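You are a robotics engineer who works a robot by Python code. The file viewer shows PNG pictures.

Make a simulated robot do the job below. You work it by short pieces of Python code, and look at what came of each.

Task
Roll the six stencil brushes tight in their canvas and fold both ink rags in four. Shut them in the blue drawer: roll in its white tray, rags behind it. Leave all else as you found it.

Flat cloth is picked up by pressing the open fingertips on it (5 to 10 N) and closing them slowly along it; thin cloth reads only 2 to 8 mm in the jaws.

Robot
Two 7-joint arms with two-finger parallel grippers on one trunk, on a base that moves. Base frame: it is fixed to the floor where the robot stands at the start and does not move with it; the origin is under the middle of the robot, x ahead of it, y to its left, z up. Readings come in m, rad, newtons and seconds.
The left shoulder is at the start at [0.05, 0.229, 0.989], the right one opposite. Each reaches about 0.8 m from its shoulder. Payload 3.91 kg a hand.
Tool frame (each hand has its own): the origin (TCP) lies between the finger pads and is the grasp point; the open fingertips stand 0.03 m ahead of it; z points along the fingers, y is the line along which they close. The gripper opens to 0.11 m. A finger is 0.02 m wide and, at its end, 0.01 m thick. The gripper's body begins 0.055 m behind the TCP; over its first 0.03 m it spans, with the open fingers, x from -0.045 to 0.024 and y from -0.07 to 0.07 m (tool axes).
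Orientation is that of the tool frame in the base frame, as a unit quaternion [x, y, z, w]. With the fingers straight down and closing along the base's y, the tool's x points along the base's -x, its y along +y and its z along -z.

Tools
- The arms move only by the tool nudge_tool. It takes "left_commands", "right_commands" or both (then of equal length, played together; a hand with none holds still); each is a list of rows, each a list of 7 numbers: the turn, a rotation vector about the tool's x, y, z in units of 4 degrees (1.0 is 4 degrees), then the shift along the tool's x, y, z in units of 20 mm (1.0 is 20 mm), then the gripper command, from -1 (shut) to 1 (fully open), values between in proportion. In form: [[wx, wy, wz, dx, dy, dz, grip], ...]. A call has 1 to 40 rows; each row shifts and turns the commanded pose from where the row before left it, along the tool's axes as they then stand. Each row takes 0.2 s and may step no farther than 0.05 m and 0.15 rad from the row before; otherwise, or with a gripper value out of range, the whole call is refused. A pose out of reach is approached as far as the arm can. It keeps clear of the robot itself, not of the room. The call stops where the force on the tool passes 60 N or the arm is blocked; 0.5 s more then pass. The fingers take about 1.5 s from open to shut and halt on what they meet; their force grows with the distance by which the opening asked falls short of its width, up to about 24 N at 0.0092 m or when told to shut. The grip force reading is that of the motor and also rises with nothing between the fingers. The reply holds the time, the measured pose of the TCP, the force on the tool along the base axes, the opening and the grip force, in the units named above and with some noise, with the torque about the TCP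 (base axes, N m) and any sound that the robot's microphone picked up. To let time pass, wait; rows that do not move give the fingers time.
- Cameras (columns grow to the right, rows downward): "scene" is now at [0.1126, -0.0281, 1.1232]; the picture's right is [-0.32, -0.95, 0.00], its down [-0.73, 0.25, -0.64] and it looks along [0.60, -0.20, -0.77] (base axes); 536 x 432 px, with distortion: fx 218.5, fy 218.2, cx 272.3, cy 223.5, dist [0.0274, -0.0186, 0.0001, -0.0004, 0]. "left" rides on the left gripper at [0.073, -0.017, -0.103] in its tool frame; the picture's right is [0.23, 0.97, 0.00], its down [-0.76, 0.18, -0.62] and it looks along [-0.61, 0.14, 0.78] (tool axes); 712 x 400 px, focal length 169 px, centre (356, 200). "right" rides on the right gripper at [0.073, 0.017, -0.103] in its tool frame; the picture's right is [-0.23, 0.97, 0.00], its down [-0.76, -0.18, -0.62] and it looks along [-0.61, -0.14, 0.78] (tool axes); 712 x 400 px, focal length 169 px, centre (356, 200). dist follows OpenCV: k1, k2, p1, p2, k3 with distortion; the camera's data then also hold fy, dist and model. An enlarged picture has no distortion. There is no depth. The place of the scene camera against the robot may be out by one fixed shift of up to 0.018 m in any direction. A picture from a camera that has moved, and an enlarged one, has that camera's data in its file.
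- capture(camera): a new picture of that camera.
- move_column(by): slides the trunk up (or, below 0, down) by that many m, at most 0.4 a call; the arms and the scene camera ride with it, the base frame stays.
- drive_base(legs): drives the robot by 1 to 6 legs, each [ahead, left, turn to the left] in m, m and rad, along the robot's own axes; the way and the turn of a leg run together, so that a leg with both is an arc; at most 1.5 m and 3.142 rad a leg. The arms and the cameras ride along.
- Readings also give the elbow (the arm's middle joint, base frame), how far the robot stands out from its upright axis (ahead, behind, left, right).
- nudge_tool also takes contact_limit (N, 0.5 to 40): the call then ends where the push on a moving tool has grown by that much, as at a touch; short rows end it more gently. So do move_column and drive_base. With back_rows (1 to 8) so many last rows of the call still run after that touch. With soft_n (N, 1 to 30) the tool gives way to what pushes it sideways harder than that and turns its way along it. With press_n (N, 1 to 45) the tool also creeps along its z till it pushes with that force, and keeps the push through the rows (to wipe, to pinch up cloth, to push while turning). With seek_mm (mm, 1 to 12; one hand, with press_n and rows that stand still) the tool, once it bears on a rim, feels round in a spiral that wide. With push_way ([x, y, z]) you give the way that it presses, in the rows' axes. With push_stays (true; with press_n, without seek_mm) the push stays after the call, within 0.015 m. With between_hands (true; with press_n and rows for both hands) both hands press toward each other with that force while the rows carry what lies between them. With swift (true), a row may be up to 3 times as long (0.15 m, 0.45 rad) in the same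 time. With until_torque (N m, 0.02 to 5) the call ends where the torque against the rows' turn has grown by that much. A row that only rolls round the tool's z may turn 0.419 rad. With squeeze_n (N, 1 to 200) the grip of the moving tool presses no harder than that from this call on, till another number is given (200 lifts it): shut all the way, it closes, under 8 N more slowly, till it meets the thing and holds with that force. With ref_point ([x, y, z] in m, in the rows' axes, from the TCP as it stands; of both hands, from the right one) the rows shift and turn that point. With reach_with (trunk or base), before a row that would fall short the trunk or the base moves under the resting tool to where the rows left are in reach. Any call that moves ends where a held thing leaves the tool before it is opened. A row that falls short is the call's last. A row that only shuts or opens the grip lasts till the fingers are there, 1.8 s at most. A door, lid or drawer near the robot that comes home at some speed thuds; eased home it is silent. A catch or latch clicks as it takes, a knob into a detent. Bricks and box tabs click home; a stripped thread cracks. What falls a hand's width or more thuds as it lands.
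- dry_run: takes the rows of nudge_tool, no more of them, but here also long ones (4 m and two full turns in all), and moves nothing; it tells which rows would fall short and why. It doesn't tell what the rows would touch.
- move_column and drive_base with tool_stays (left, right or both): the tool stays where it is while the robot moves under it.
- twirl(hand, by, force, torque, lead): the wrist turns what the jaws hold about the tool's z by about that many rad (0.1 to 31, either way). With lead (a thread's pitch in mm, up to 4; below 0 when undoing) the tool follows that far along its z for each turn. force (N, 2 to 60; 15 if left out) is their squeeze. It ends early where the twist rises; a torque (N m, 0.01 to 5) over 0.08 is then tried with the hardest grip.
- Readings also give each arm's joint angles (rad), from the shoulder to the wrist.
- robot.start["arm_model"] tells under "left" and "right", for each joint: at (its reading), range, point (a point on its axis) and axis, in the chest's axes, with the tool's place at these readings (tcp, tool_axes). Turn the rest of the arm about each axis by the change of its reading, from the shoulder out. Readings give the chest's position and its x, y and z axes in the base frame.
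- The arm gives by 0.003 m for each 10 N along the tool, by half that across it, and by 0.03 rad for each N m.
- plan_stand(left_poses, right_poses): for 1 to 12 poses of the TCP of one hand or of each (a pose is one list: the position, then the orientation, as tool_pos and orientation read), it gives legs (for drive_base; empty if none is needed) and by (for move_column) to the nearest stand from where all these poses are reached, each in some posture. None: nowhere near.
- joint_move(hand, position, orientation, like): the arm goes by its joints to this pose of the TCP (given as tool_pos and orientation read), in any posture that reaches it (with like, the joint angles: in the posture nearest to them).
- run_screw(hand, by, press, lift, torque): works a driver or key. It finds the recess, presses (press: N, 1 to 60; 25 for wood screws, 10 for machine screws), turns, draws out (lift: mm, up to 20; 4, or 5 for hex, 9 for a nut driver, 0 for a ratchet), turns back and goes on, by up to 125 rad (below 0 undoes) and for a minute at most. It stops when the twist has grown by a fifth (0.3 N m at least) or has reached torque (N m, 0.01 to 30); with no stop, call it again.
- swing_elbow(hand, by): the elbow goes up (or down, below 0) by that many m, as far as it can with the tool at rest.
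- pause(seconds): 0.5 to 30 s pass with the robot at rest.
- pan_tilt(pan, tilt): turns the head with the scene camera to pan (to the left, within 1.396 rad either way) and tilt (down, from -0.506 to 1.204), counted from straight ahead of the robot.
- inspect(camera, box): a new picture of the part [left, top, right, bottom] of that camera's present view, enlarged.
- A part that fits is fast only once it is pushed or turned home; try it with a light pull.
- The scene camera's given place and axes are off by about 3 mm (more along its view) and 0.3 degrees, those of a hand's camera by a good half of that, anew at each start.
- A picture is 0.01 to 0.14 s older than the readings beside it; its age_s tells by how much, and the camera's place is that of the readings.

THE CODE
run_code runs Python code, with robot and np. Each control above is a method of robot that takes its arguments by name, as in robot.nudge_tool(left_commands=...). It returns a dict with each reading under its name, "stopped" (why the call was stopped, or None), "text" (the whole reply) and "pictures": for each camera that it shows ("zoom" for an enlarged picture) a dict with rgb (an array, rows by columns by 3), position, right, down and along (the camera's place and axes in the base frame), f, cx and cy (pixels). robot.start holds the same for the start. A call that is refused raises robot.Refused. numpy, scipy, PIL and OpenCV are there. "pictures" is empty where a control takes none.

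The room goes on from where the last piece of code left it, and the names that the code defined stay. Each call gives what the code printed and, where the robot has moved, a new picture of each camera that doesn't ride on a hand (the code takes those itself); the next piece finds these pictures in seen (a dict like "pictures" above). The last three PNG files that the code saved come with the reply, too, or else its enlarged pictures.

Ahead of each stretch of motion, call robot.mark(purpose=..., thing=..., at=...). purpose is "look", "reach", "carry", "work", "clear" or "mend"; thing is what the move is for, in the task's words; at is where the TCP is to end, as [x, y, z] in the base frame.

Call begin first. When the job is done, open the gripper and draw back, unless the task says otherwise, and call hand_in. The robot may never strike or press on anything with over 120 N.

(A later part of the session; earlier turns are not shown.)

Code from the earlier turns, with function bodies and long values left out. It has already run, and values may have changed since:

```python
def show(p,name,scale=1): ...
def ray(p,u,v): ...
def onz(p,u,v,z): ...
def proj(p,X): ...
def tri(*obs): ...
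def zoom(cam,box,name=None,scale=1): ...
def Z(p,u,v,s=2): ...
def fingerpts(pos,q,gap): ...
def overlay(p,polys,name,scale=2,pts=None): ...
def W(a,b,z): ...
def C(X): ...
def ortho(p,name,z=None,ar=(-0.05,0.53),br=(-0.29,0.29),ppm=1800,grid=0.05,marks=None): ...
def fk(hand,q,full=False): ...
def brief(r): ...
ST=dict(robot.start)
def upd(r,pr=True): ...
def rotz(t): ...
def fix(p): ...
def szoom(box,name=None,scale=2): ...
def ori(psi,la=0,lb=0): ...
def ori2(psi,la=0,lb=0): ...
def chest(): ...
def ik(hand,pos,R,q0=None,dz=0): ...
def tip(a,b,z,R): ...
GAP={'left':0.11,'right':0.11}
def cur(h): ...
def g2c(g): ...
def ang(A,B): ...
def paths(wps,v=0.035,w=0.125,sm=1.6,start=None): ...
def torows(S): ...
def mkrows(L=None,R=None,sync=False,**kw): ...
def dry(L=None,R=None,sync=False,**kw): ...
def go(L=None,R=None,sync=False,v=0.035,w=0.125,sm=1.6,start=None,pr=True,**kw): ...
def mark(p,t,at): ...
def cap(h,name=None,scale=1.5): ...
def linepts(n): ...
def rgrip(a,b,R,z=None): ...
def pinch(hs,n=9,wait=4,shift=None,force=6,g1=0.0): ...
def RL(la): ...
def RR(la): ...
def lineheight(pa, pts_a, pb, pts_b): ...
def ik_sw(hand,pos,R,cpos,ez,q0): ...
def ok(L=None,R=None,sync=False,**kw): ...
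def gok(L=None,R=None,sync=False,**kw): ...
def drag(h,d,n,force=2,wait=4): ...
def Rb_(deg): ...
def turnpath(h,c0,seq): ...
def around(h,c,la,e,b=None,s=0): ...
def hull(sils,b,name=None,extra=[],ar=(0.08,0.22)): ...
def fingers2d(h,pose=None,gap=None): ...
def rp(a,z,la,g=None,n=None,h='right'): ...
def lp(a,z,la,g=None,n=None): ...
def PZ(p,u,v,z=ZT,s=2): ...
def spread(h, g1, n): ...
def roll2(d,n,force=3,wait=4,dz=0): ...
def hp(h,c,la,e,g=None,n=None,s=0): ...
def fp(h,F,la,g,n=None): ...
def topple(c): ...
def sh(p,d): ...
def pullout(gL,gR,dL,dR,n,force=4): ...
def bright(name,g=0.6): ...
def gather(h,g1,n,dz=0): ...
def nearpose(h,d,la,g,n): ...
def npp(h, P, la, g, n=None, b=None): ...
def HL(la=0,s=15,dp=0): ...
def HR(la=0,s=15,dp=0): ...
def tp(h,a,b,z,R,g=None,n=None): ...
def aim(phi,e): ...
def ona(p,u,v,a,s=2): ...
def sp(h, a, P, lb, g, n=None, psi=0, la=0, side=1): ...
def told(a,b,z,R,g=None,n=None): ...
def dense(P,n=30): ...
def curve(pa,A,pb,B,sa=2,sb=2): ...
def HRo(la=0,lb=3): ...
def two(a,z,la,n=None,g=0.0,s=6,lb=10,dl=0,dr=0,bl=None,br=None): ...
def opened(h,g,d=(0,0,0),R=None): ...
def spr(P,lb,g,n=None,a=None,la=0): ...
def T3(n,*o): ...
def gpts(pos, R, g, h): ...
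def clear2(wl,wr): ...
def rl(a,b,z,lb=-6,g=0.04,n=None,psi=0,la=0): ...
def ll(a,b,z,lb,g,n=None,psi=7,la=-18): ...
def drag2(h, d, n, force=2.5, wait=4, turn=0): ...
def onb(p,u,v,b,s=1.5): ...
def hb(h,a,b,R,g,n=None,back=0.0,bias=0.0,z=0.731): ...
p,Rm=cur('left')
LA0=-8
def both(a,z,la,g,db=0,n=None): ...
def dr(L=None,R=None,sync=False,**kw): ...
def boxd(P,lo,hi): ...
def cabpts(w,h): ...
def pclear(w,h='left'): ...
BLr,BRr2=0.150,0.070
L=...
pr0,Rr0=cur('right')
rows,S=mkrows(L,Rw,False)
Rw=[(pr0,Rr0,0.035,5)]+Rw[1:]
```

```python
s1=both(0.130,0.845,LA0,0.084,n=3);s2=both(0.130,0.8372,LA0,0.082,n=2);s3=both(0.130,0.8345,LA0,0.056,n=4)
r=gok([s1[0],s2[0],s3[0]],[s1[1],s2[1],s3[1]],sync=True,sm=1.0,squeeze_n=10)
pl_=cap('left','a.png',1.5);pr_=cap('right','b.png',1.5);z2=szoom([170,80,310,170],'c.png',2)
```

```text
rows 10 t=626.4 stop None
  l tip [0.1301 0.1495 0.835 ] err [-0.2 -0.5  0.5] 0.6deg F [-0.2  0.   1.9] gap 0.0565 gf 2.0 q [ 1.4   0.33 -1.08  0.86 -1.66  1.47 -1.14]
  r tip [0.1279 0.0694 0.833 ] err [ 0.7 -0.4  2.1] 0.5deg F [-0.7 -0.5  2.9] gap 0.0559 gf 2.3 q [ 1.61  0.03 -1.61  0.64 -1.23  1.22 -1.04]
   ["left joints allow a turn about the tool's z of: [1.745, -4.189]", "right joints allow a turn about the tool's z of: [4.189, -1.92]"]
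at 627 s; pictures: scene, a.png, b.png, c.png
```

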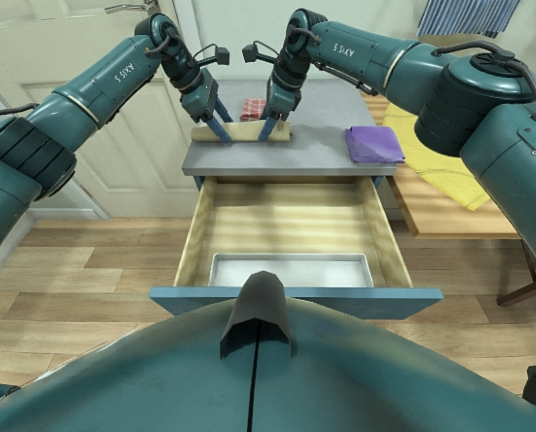

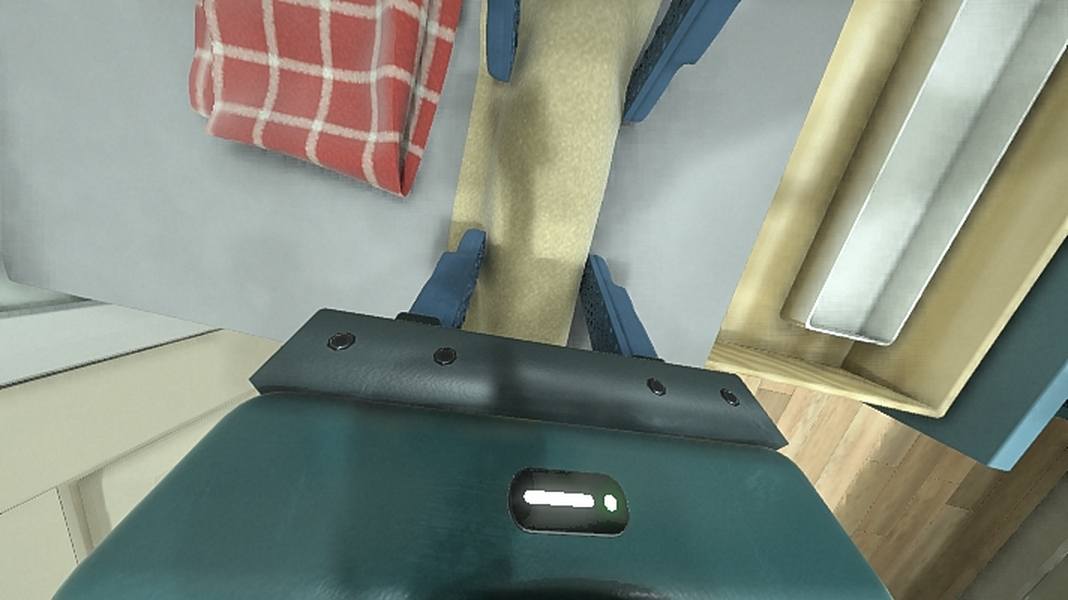

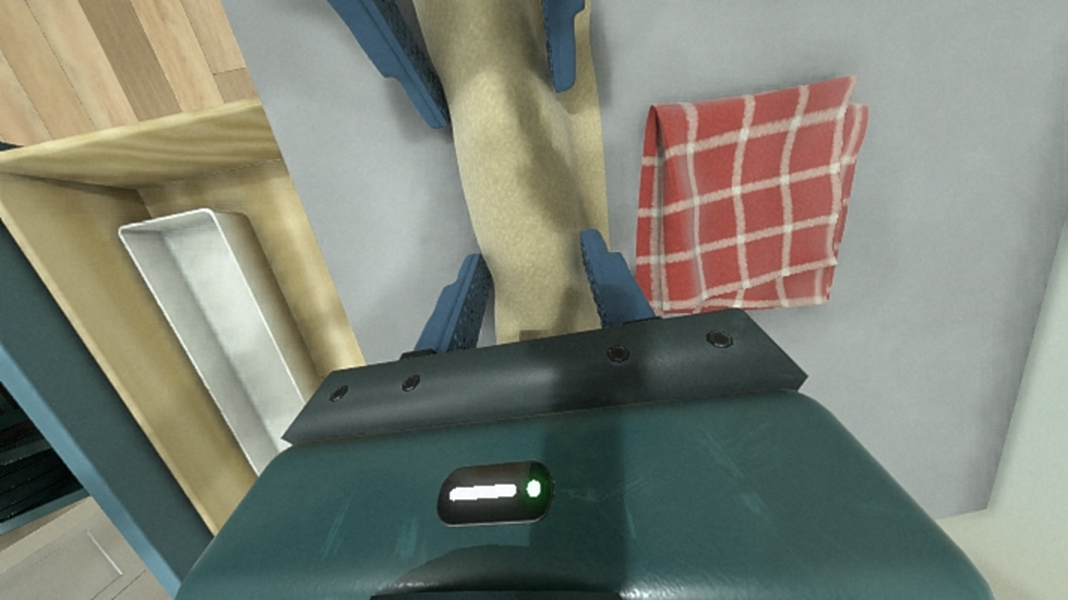

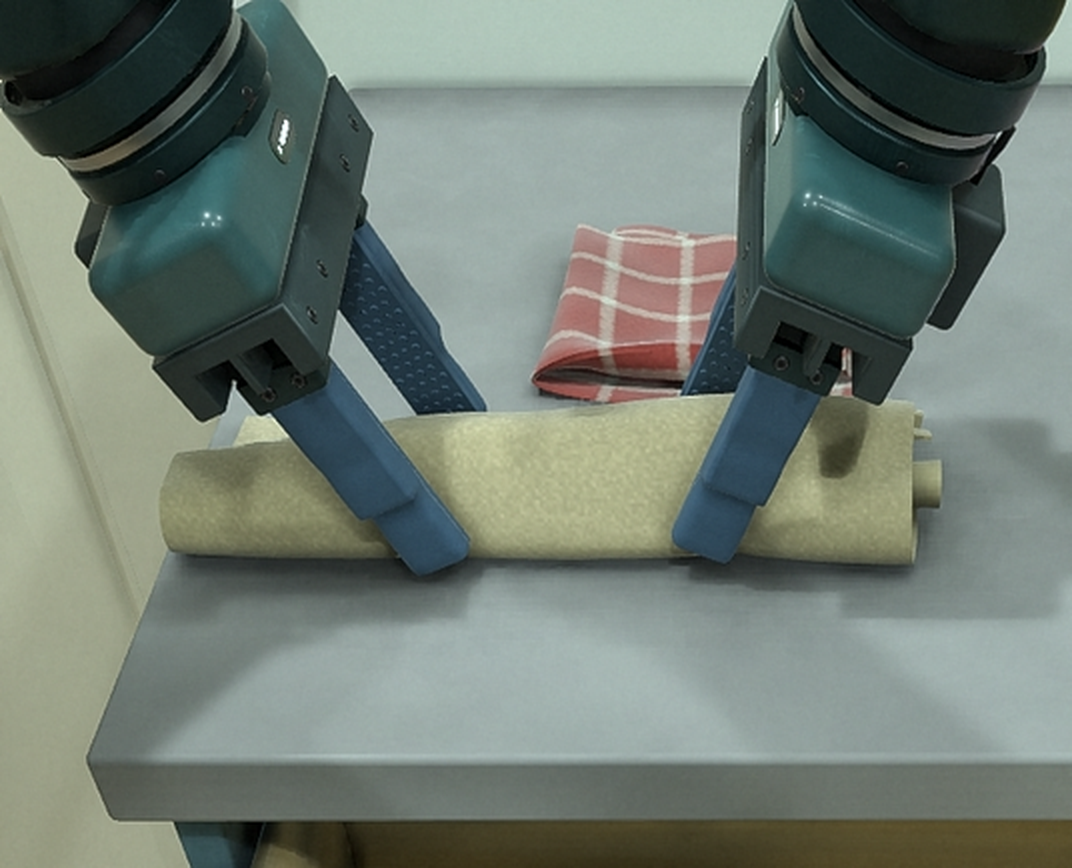

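```python
s1=both(0.130,0.8335,LA0,0.036,n=3);s2=both(0.130,0.833,LA0,0.020,n=3);s3=both(0.130,0.833,LA0,0.020,n=2)
r=go([s1[0],s2[0],s3[0]],[s1[1],s2[1],s3[1]],sync=True,sm=0.8,squeeze_n=10)
pl_=cap('left','a.png',1.5);pr_=cap('right','b.png',1.5);z2=szoom([170,80,310,170],'c.png',2)
```

```text
rows 9 t=628.8 stop None
  l tip [0.1297 0.15   0.8361] err [-0.4  0.2  3. ] 0.4deg F [0.7 0.4 6. ] gap 0.0409 gf 8.0 q [ 1.4   0.32 -1.07  0.84 -1.65  1.47 -1.15]
  r tip [0.1275 0.0696 0.8333] err [ 0.3 -0.6  3.7] 0.7deg F [-0.8 -1.5  8.4] gap 0.0428 gf 8.3 q [ 1.6   0.04 -1.6   0.65 -1.23  1.22 -1.04]
   ["left joints allow a turn about the tool's z of: [1.745, -4.189]", "right joints allow a turn about the tool's z of: [4.189, -1.92]"]
at 629 s; pictures: scene, a.png, b.png, c.png
```

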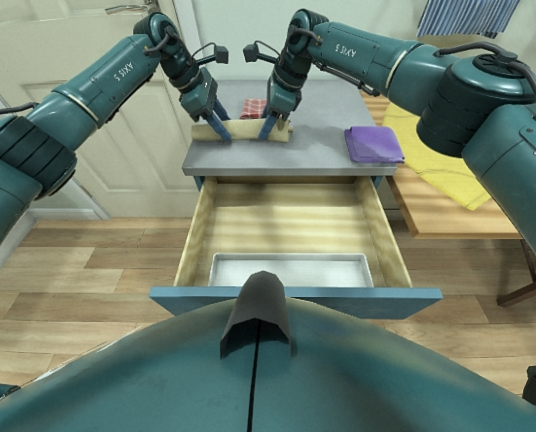

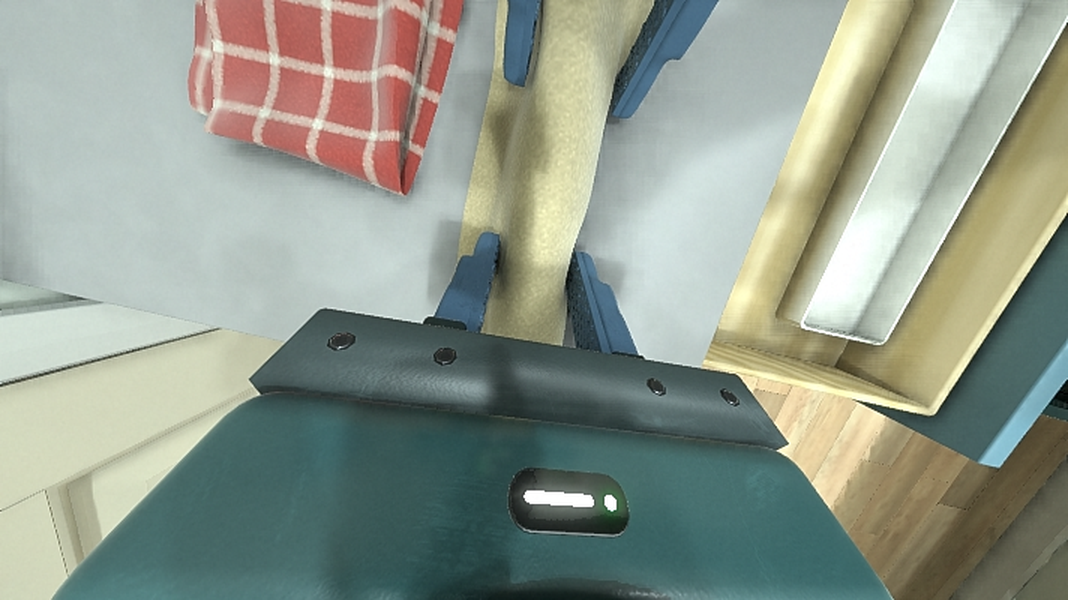

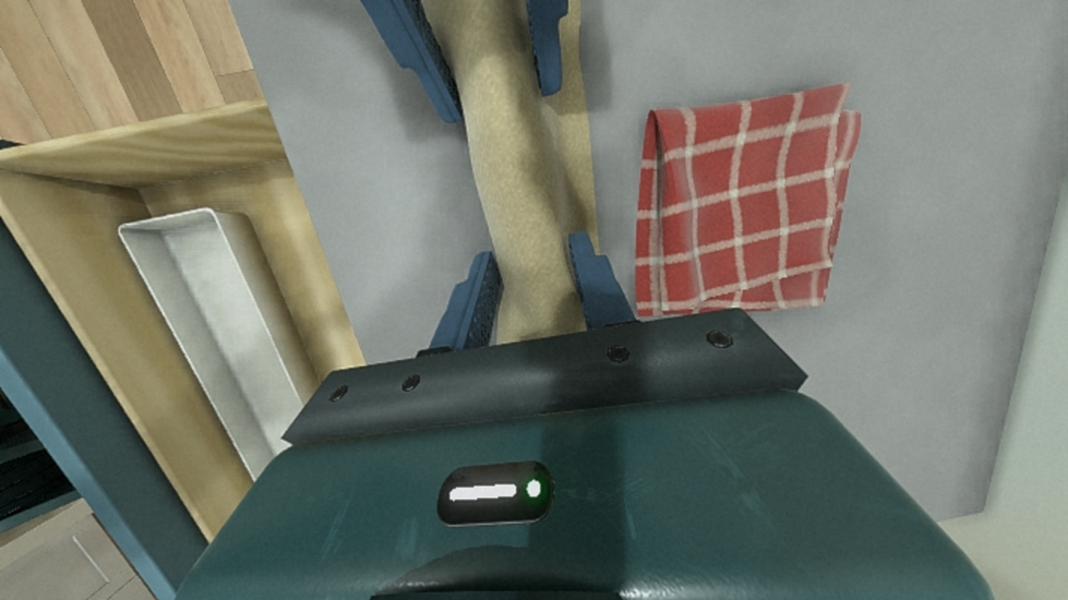

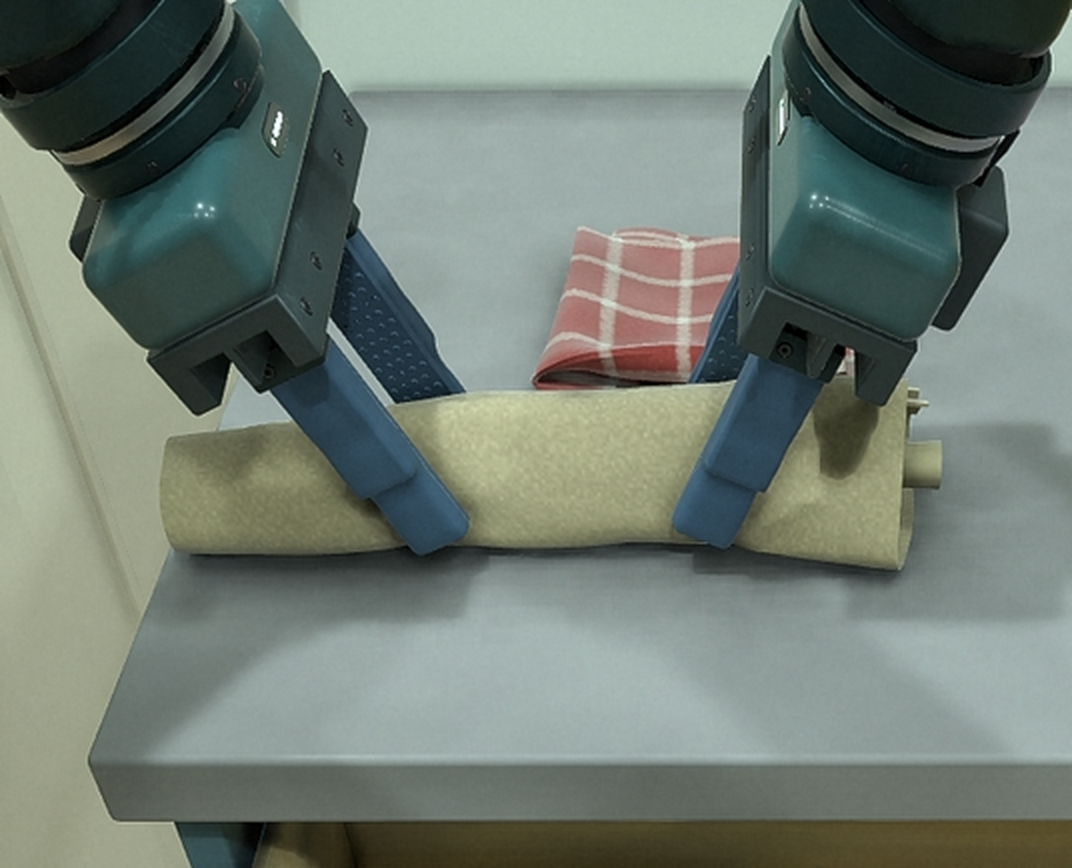

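```python
mark('carry','brush roll',tp('left',-0.21,BLr-0.113,0.706,RL(20))[0])
s1=both(0.129,0.845,LA0,0.020,n=3);s2=both(0.120,0.868,LA0+2,0.020,-0.003,n=3);s3=both(0.09,0.885,-3,0.020,-0.012,n=3)
r=gok([s1[0],s2[0],s3[0]],[s1[1],s2[1],s3[1]],sync=True,sm=1.2)
pl_=cap('left','a.png',1.5);pr_=cap('right','b.png',1.5);z2=szoom([170,70,320,170],'c.png',2)
```

```text
rows 11 t=631.0 stop stopped in row 10 (left hand): the held thing left the tool; the commanded pose is now the measured one
  l tip [0.1014 0.1412 0.8746] err [ 11.1   3.  -10.4] 0.9deg F [ 0.5 -0.7  0.1] gap 0.0204 gf 0.1 q [ 1.46  0.34 -1.07  0.94 -1.61  1.6  -1.02]
  r tip [0.0975 0.0616 0.8702] err [ 10.1   3.8 -11.3] 0.9deg F [-1.  -0.3  0.6] gap 0.0204 gf 0.0 q [ 1.67  0.11 -1.58  0.79 -1.2   1.32 -0.93]
   ["left joints allow a turn about the tool's z of: [1.92, -4.014]", "right joints allow a turn about the tool's z of: [4.014, -2.094]", 'stopped in row 10 (left hand): the held thing left the tool; the commanded pose is now the measured one']
at 631 s; pictures: scene, a.png, b.png, c.png
```

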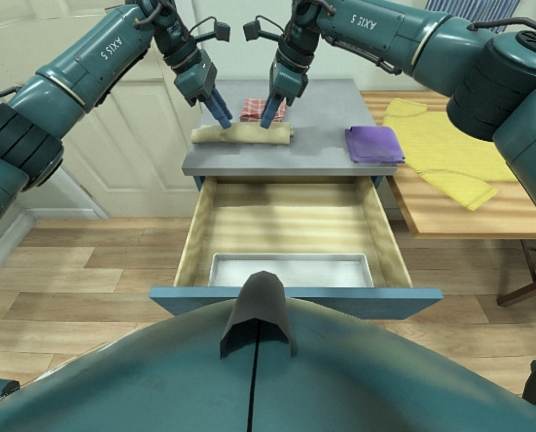

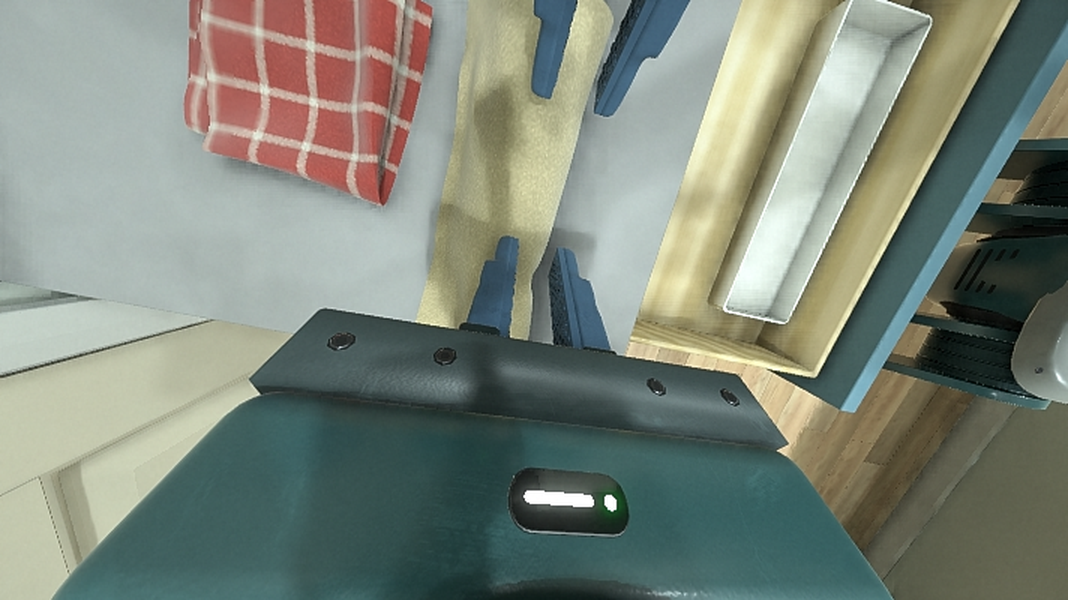

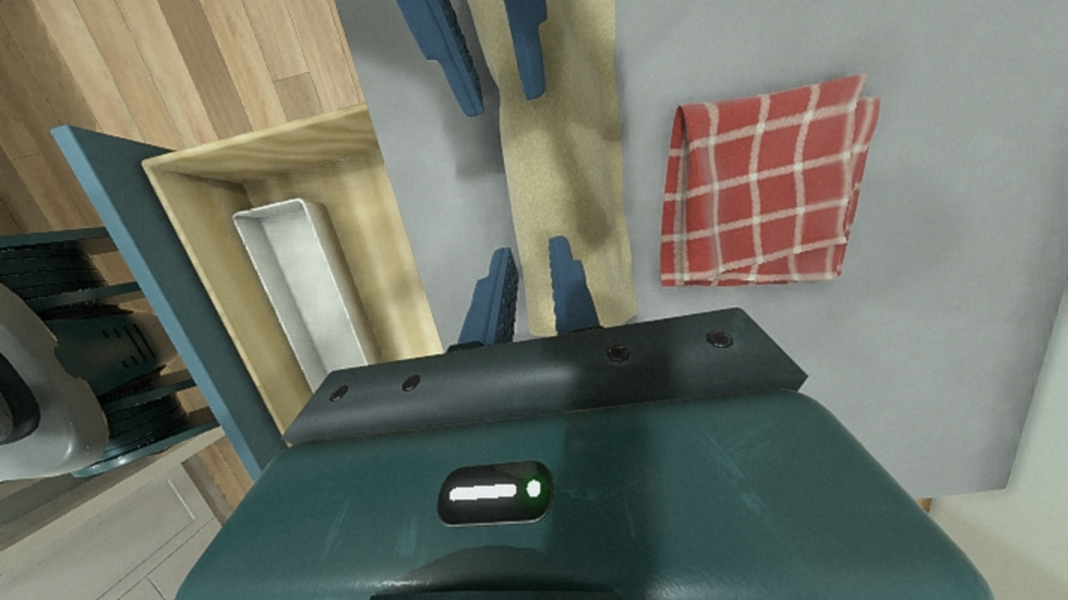

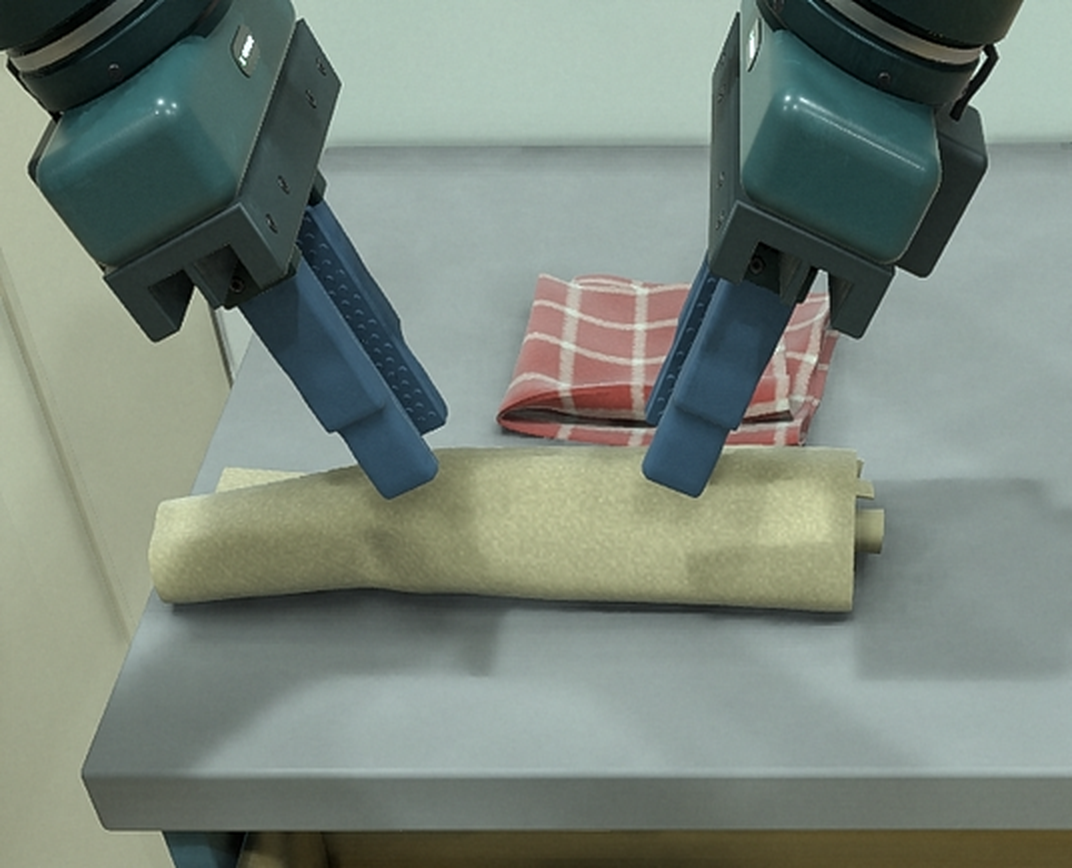

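```python
zl=zoom('left',[250,0,480,230],'a.png',1.5);zr=zoom('right',[280,0,480,240],'b.png',1.5)
z2=szoom([180,105,305,155],'c.png',2)
print(z2['rgb'].shape)
```

```text
(434, 536, 3)
at 631 s; pictures: a.png, b.png, c.png
```

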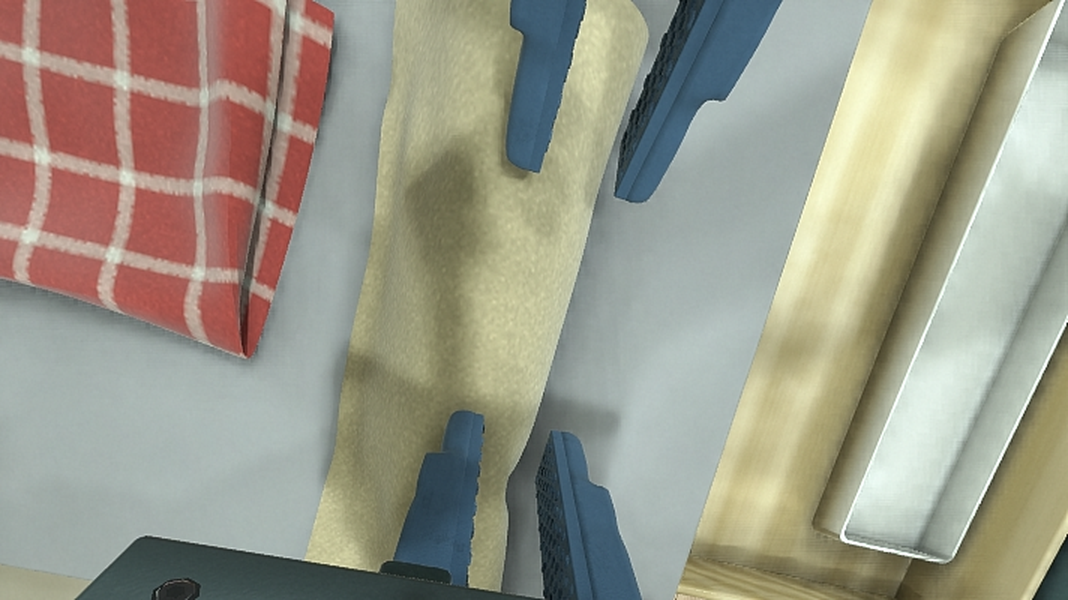

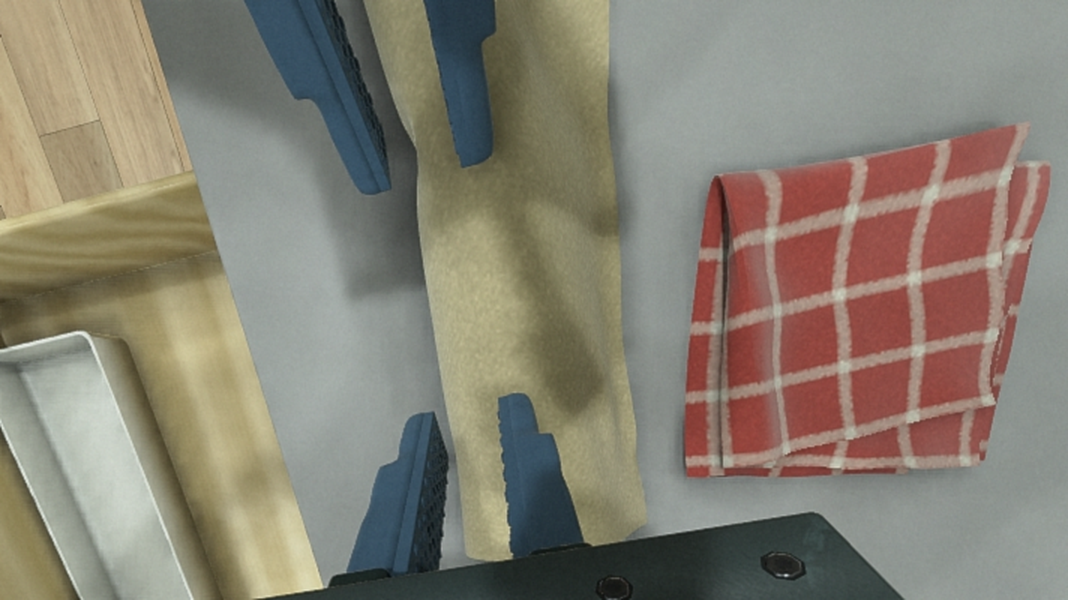

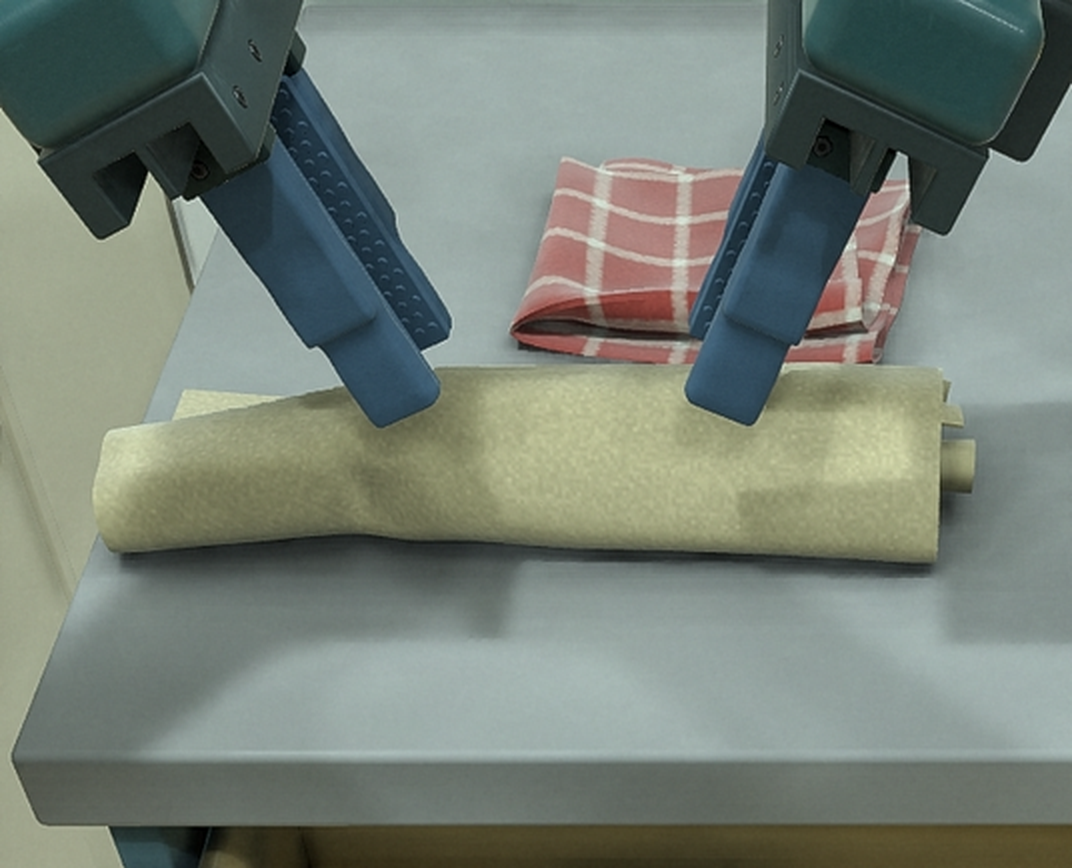

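```python
print([PZ(z2,*q,0.828) for q in [(110,548),(360,535),(600,548),(935,560)]])
pl_=cap('left');pr_=cap('right')
for pic,nm in((pl_,'a.png'),(pr_,'b.png')):
    ortho(pic,nm,z=0.826,ar=(0.04,0.26),br=(-0.04,0.26),ppm=3200,grid=0.02)
seq=[both(0.112,0.874,-4,0.07,n=4),both(0.124,0.855,-4,0.08,n=2),both(0.124,0.830,-4,0.08,n=3),both(0.114,0.8275,0,0.06,n=3),both(0.108,0.8275,1,0.03,n=3),both(0.09,0.87,1,0.03,n=3)]
print(dr([s[0] for s in seq],[s[1] for s in seq],True))
for s in seq: print(ik('left',s[0][0],s[0][1])[0][3], ik('right',s[1][0],s[1][1])[0][3])
```

```text
[array([0.0832, 0.2337, 0.828 ]), array([0.0898, 0.1625, 0.828 ]), array([0.0835, 0.0924, 0.828 ]), array([ 0.0778, -0.0039,  0.828 ])]
(20, 'OK')
0.861044803321008 0.6605308272615562
0.7586844009280449 0.514340872302994
0.7698691599175861 0.529266428767158
0.7282412840467347 0.4619674862531315
0.7556555046692456 0.507044909913605
0.9049527275402272 0.7165781969609998
at 631 s; pictures: scene, a.png, b.png
```

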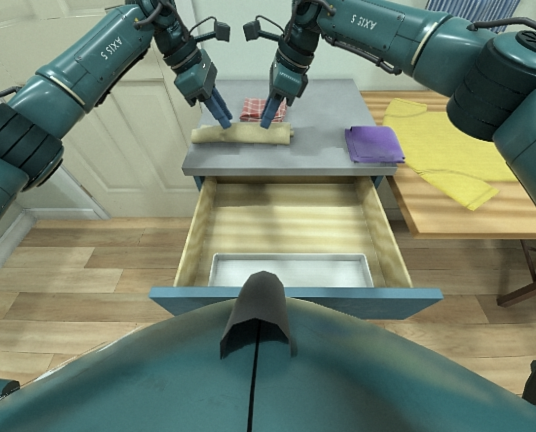

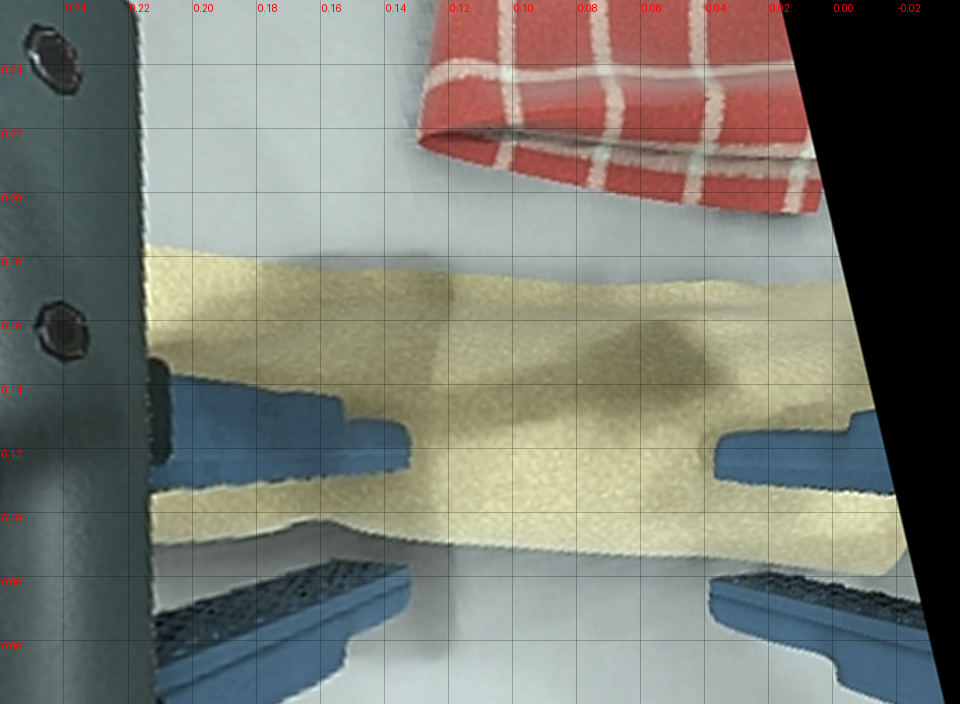

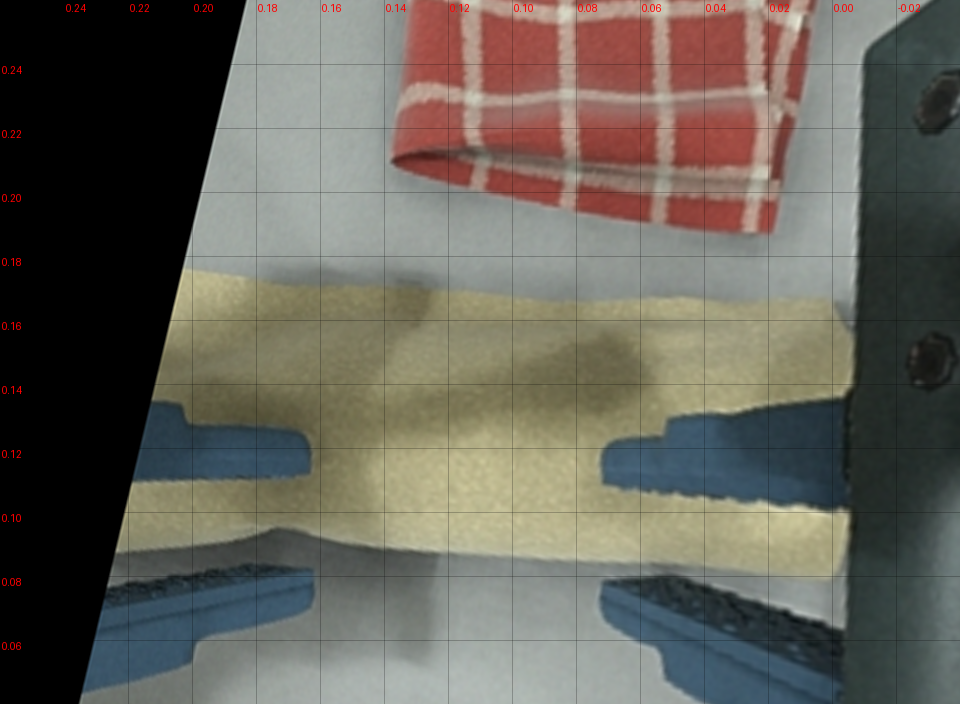

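```python
def both2(a,z,la,g,db=0,n=None,dzr=0.0,dar=-0.002):
    return tp('left',a,BLr+db,z,RL(la),g,n),tp('right',a+dar,BRr2+db,z+dzr,RR(la),g,n)
BLr,BRr2=0.148,0.068
seq=[both2(0.118,0.876,-4,0.075,n=3),both2(0.128,0.868,-3,0.098,n=3),both2(0.129,0.848,-2,0.098,n=2),both2(0.129,0.8315,-1,0.098,n=4)]
print(dr([s[0] for s in seq],[s[1] for s in seq],True))
mark('mend','brush roll',seq[-1][0][0])
r=gok([s[0] for s in seq],[s[1] for s in seq],sync=True,sm=1.0)
pl_=cap('left','a.png',1.5);pr_=cap('right','b.png',1.5);z2=szoom([180,105,305,155],'c.png',2)
```

```text
(14, 'OK')
rows 13 t=634.3 stop None
  l tip [0.1291 0.1477 0.832 ] err [-0.1 -0.3  0.5] 0.4deg F [ 0.5 -0.3  0.7] gap 0.0979 gf 0.1 q [ 1.46  0.21 -1.09  0.6  -1.61  1.56 -1.23]
  r tip [0.1238 0.0675 0.8277] err [-0.3 -0.6 -0.4] 0.3deg F [-1.  -1.2  0.5] gap 0.0979 gf 0.0 q [ 1.59 -0.15 -1.56  0.24 -1.17  1.4  -1.21]
   ["left joints allow a turn about the tool's z of: [1.745, -4.189]", "right joints allow a turn about the tool's z of: [4.189, -1.745]"]
at 634 s; pictures: scene, a.png, b.png, c.png
```

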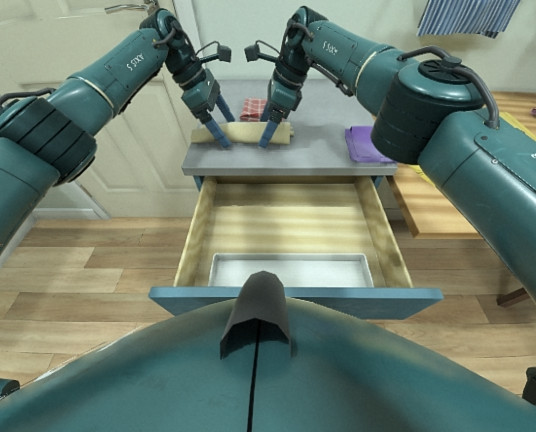

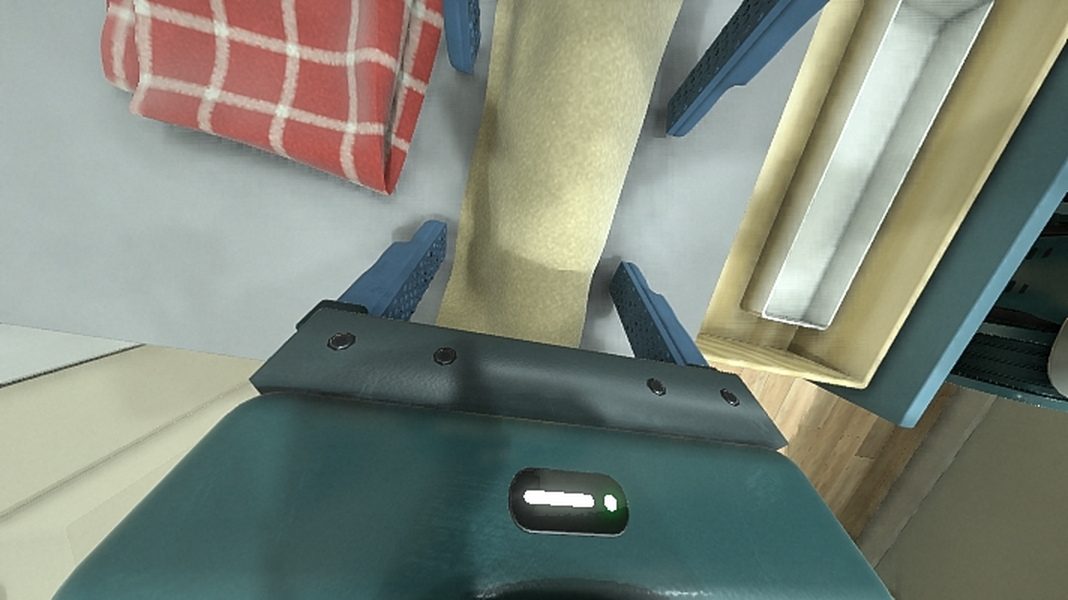

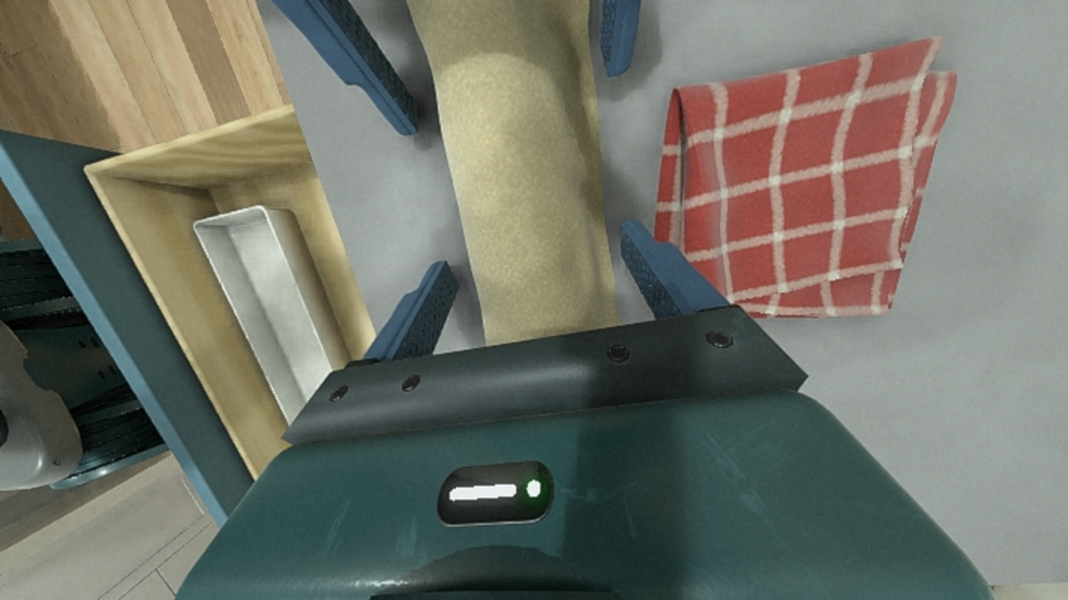

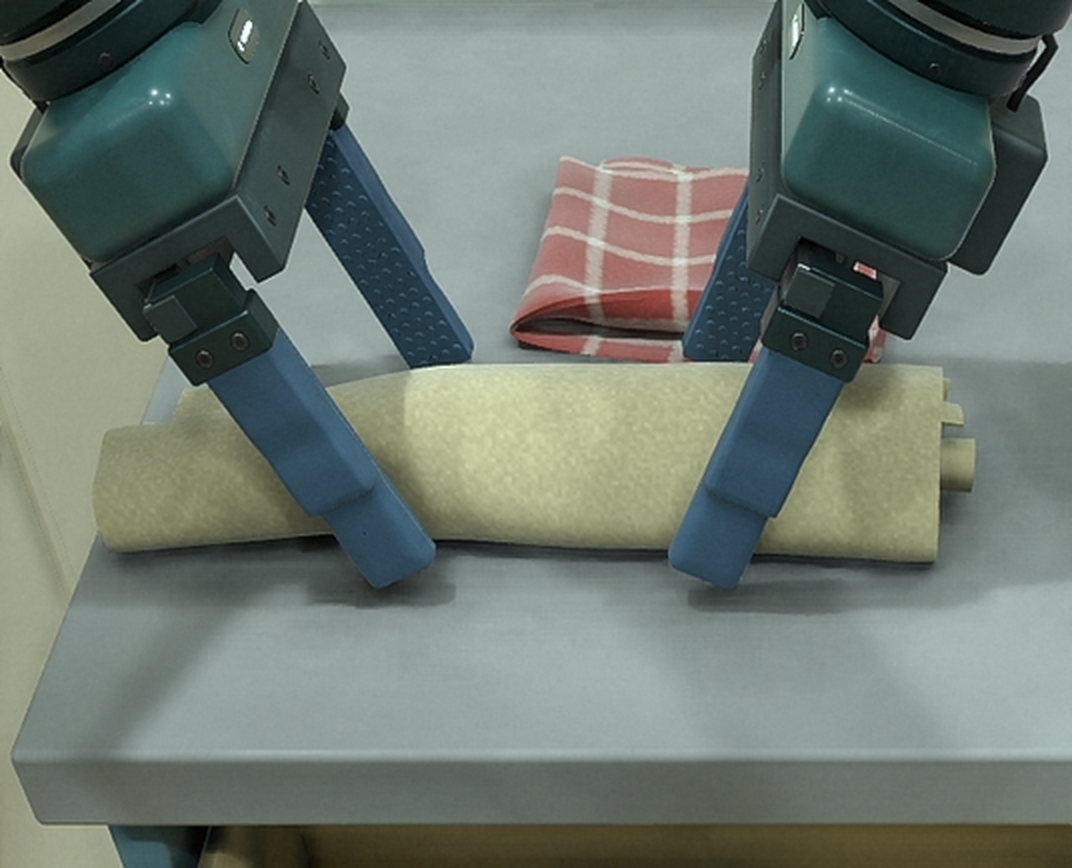

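```python
seq=[both2(0.127,0.8262,-0.5,0.096,n=3,dzr=-0.002),both2(0.127,0.8262,-0.5,0.096,n=2,dzr=-0.002)]
r=go([s[0] for s in seq],[s[1] for s in seq],sync=True,sm=0.5)
z2=szoom([180,105,305,155],'c.png',2)
```

```text
rows 6 t=635.8 stop None
  l tip [0.1269 0.1482 0.8267] err [0.  0.3 0.5] 0.3deg F [ 1.5 -0.7  2.5] gap 0.0976 gf 0.2 q [ 1.46  0.2  -1.09  0.58 -1.6   1.57 -1.23]
  r tip [0.1206 0.0682 0.8211] err [-1.2  0.3  0.4] 0.4deg F [-0.9 -0.4  0.4] gap 0.0979 gf 0.0 q [ 1.58 -0.2  -1.56  0.14 -1.17  1.43 -1.25]
   ["left joints allow a turn about the tool's z of: [1.745, -4.189]", "right joints allow a turn about the tool's z of: [1.222, 0.0]"]
at 636 s; pictures: scene, c.png
```

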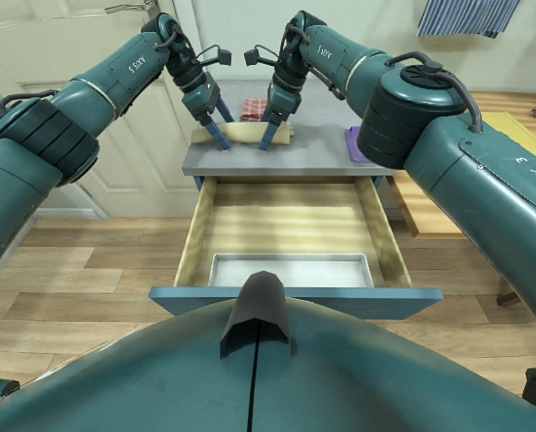

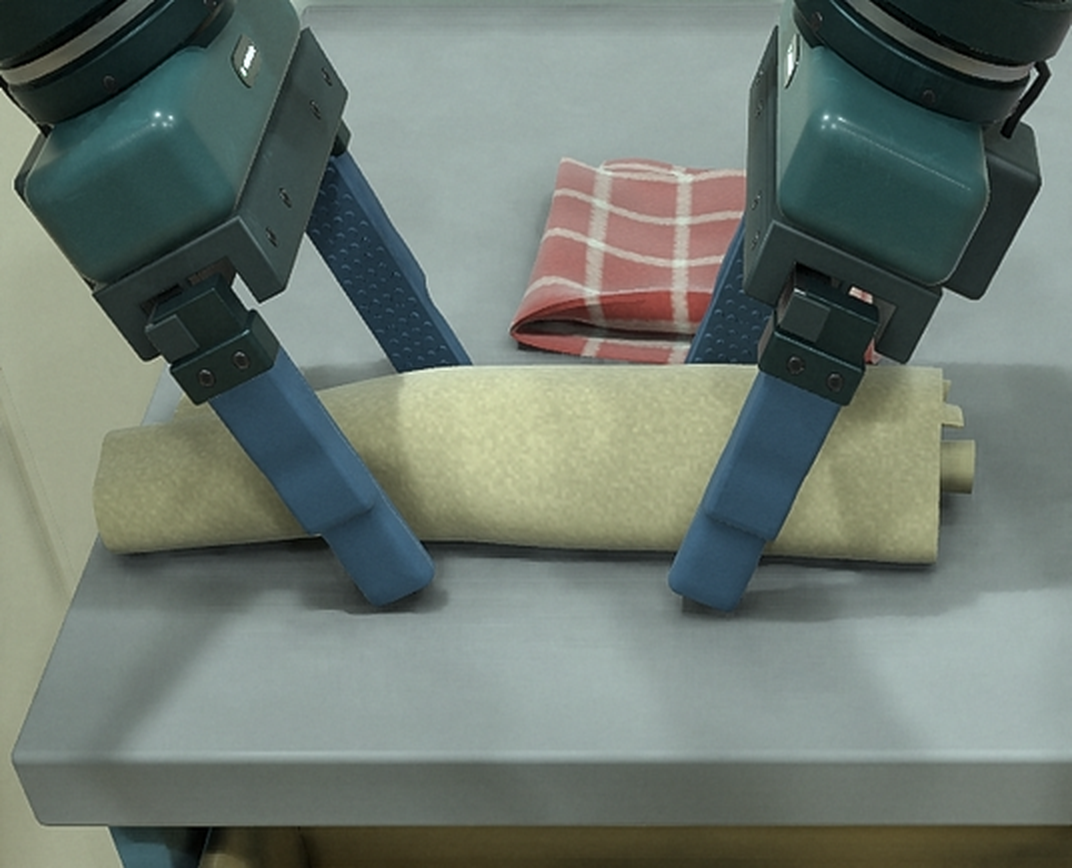

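```python
seq=[both2(0.114,0.8268,0,0.060,n=6,dzr=-0.002),both2(0.114,0.8268,0,0.058,n=1,dzr=-0.002)]
r=go([s[0] for s in seq],[s[1] for s in seq],sync=True,sm=0.7,squeeze_n=11)
pl_=cap('left','a.png',1.5);pr_=cap('right','b.png',1.5);z2=szoom([180,105,305,155],'c.png',2)
```

```text
rows 8 t=642.6 stop None
  l tip [0.1139 0.1483 0.8269] err [-0.1  0.1  0.1] 0.3deg F [ 0.9 -0.4  3.4] gap 0.0580 gf 1.1 q [ 1.42  0.27 -1.09  0.73 -1.6   1.57 -1.15]
  r tip [0.1106 0.0687 0.822 ] err [1.4 0.8 0.7] 0.4deg F [-1.  -0.3  0.4] gap 0.0582 gf 0.5 q [ 1.58 -0.04 -1.57  0.49 -1.18  1.36 -1.08]
   ["left joints allow a turn about the tool's z of: [1.745, -4.189]", "right joints allow a turn about the tool's z of: [4.189, -1.92]"]
at 643 s; pictures: scene, a.png, b.png, c.png
```

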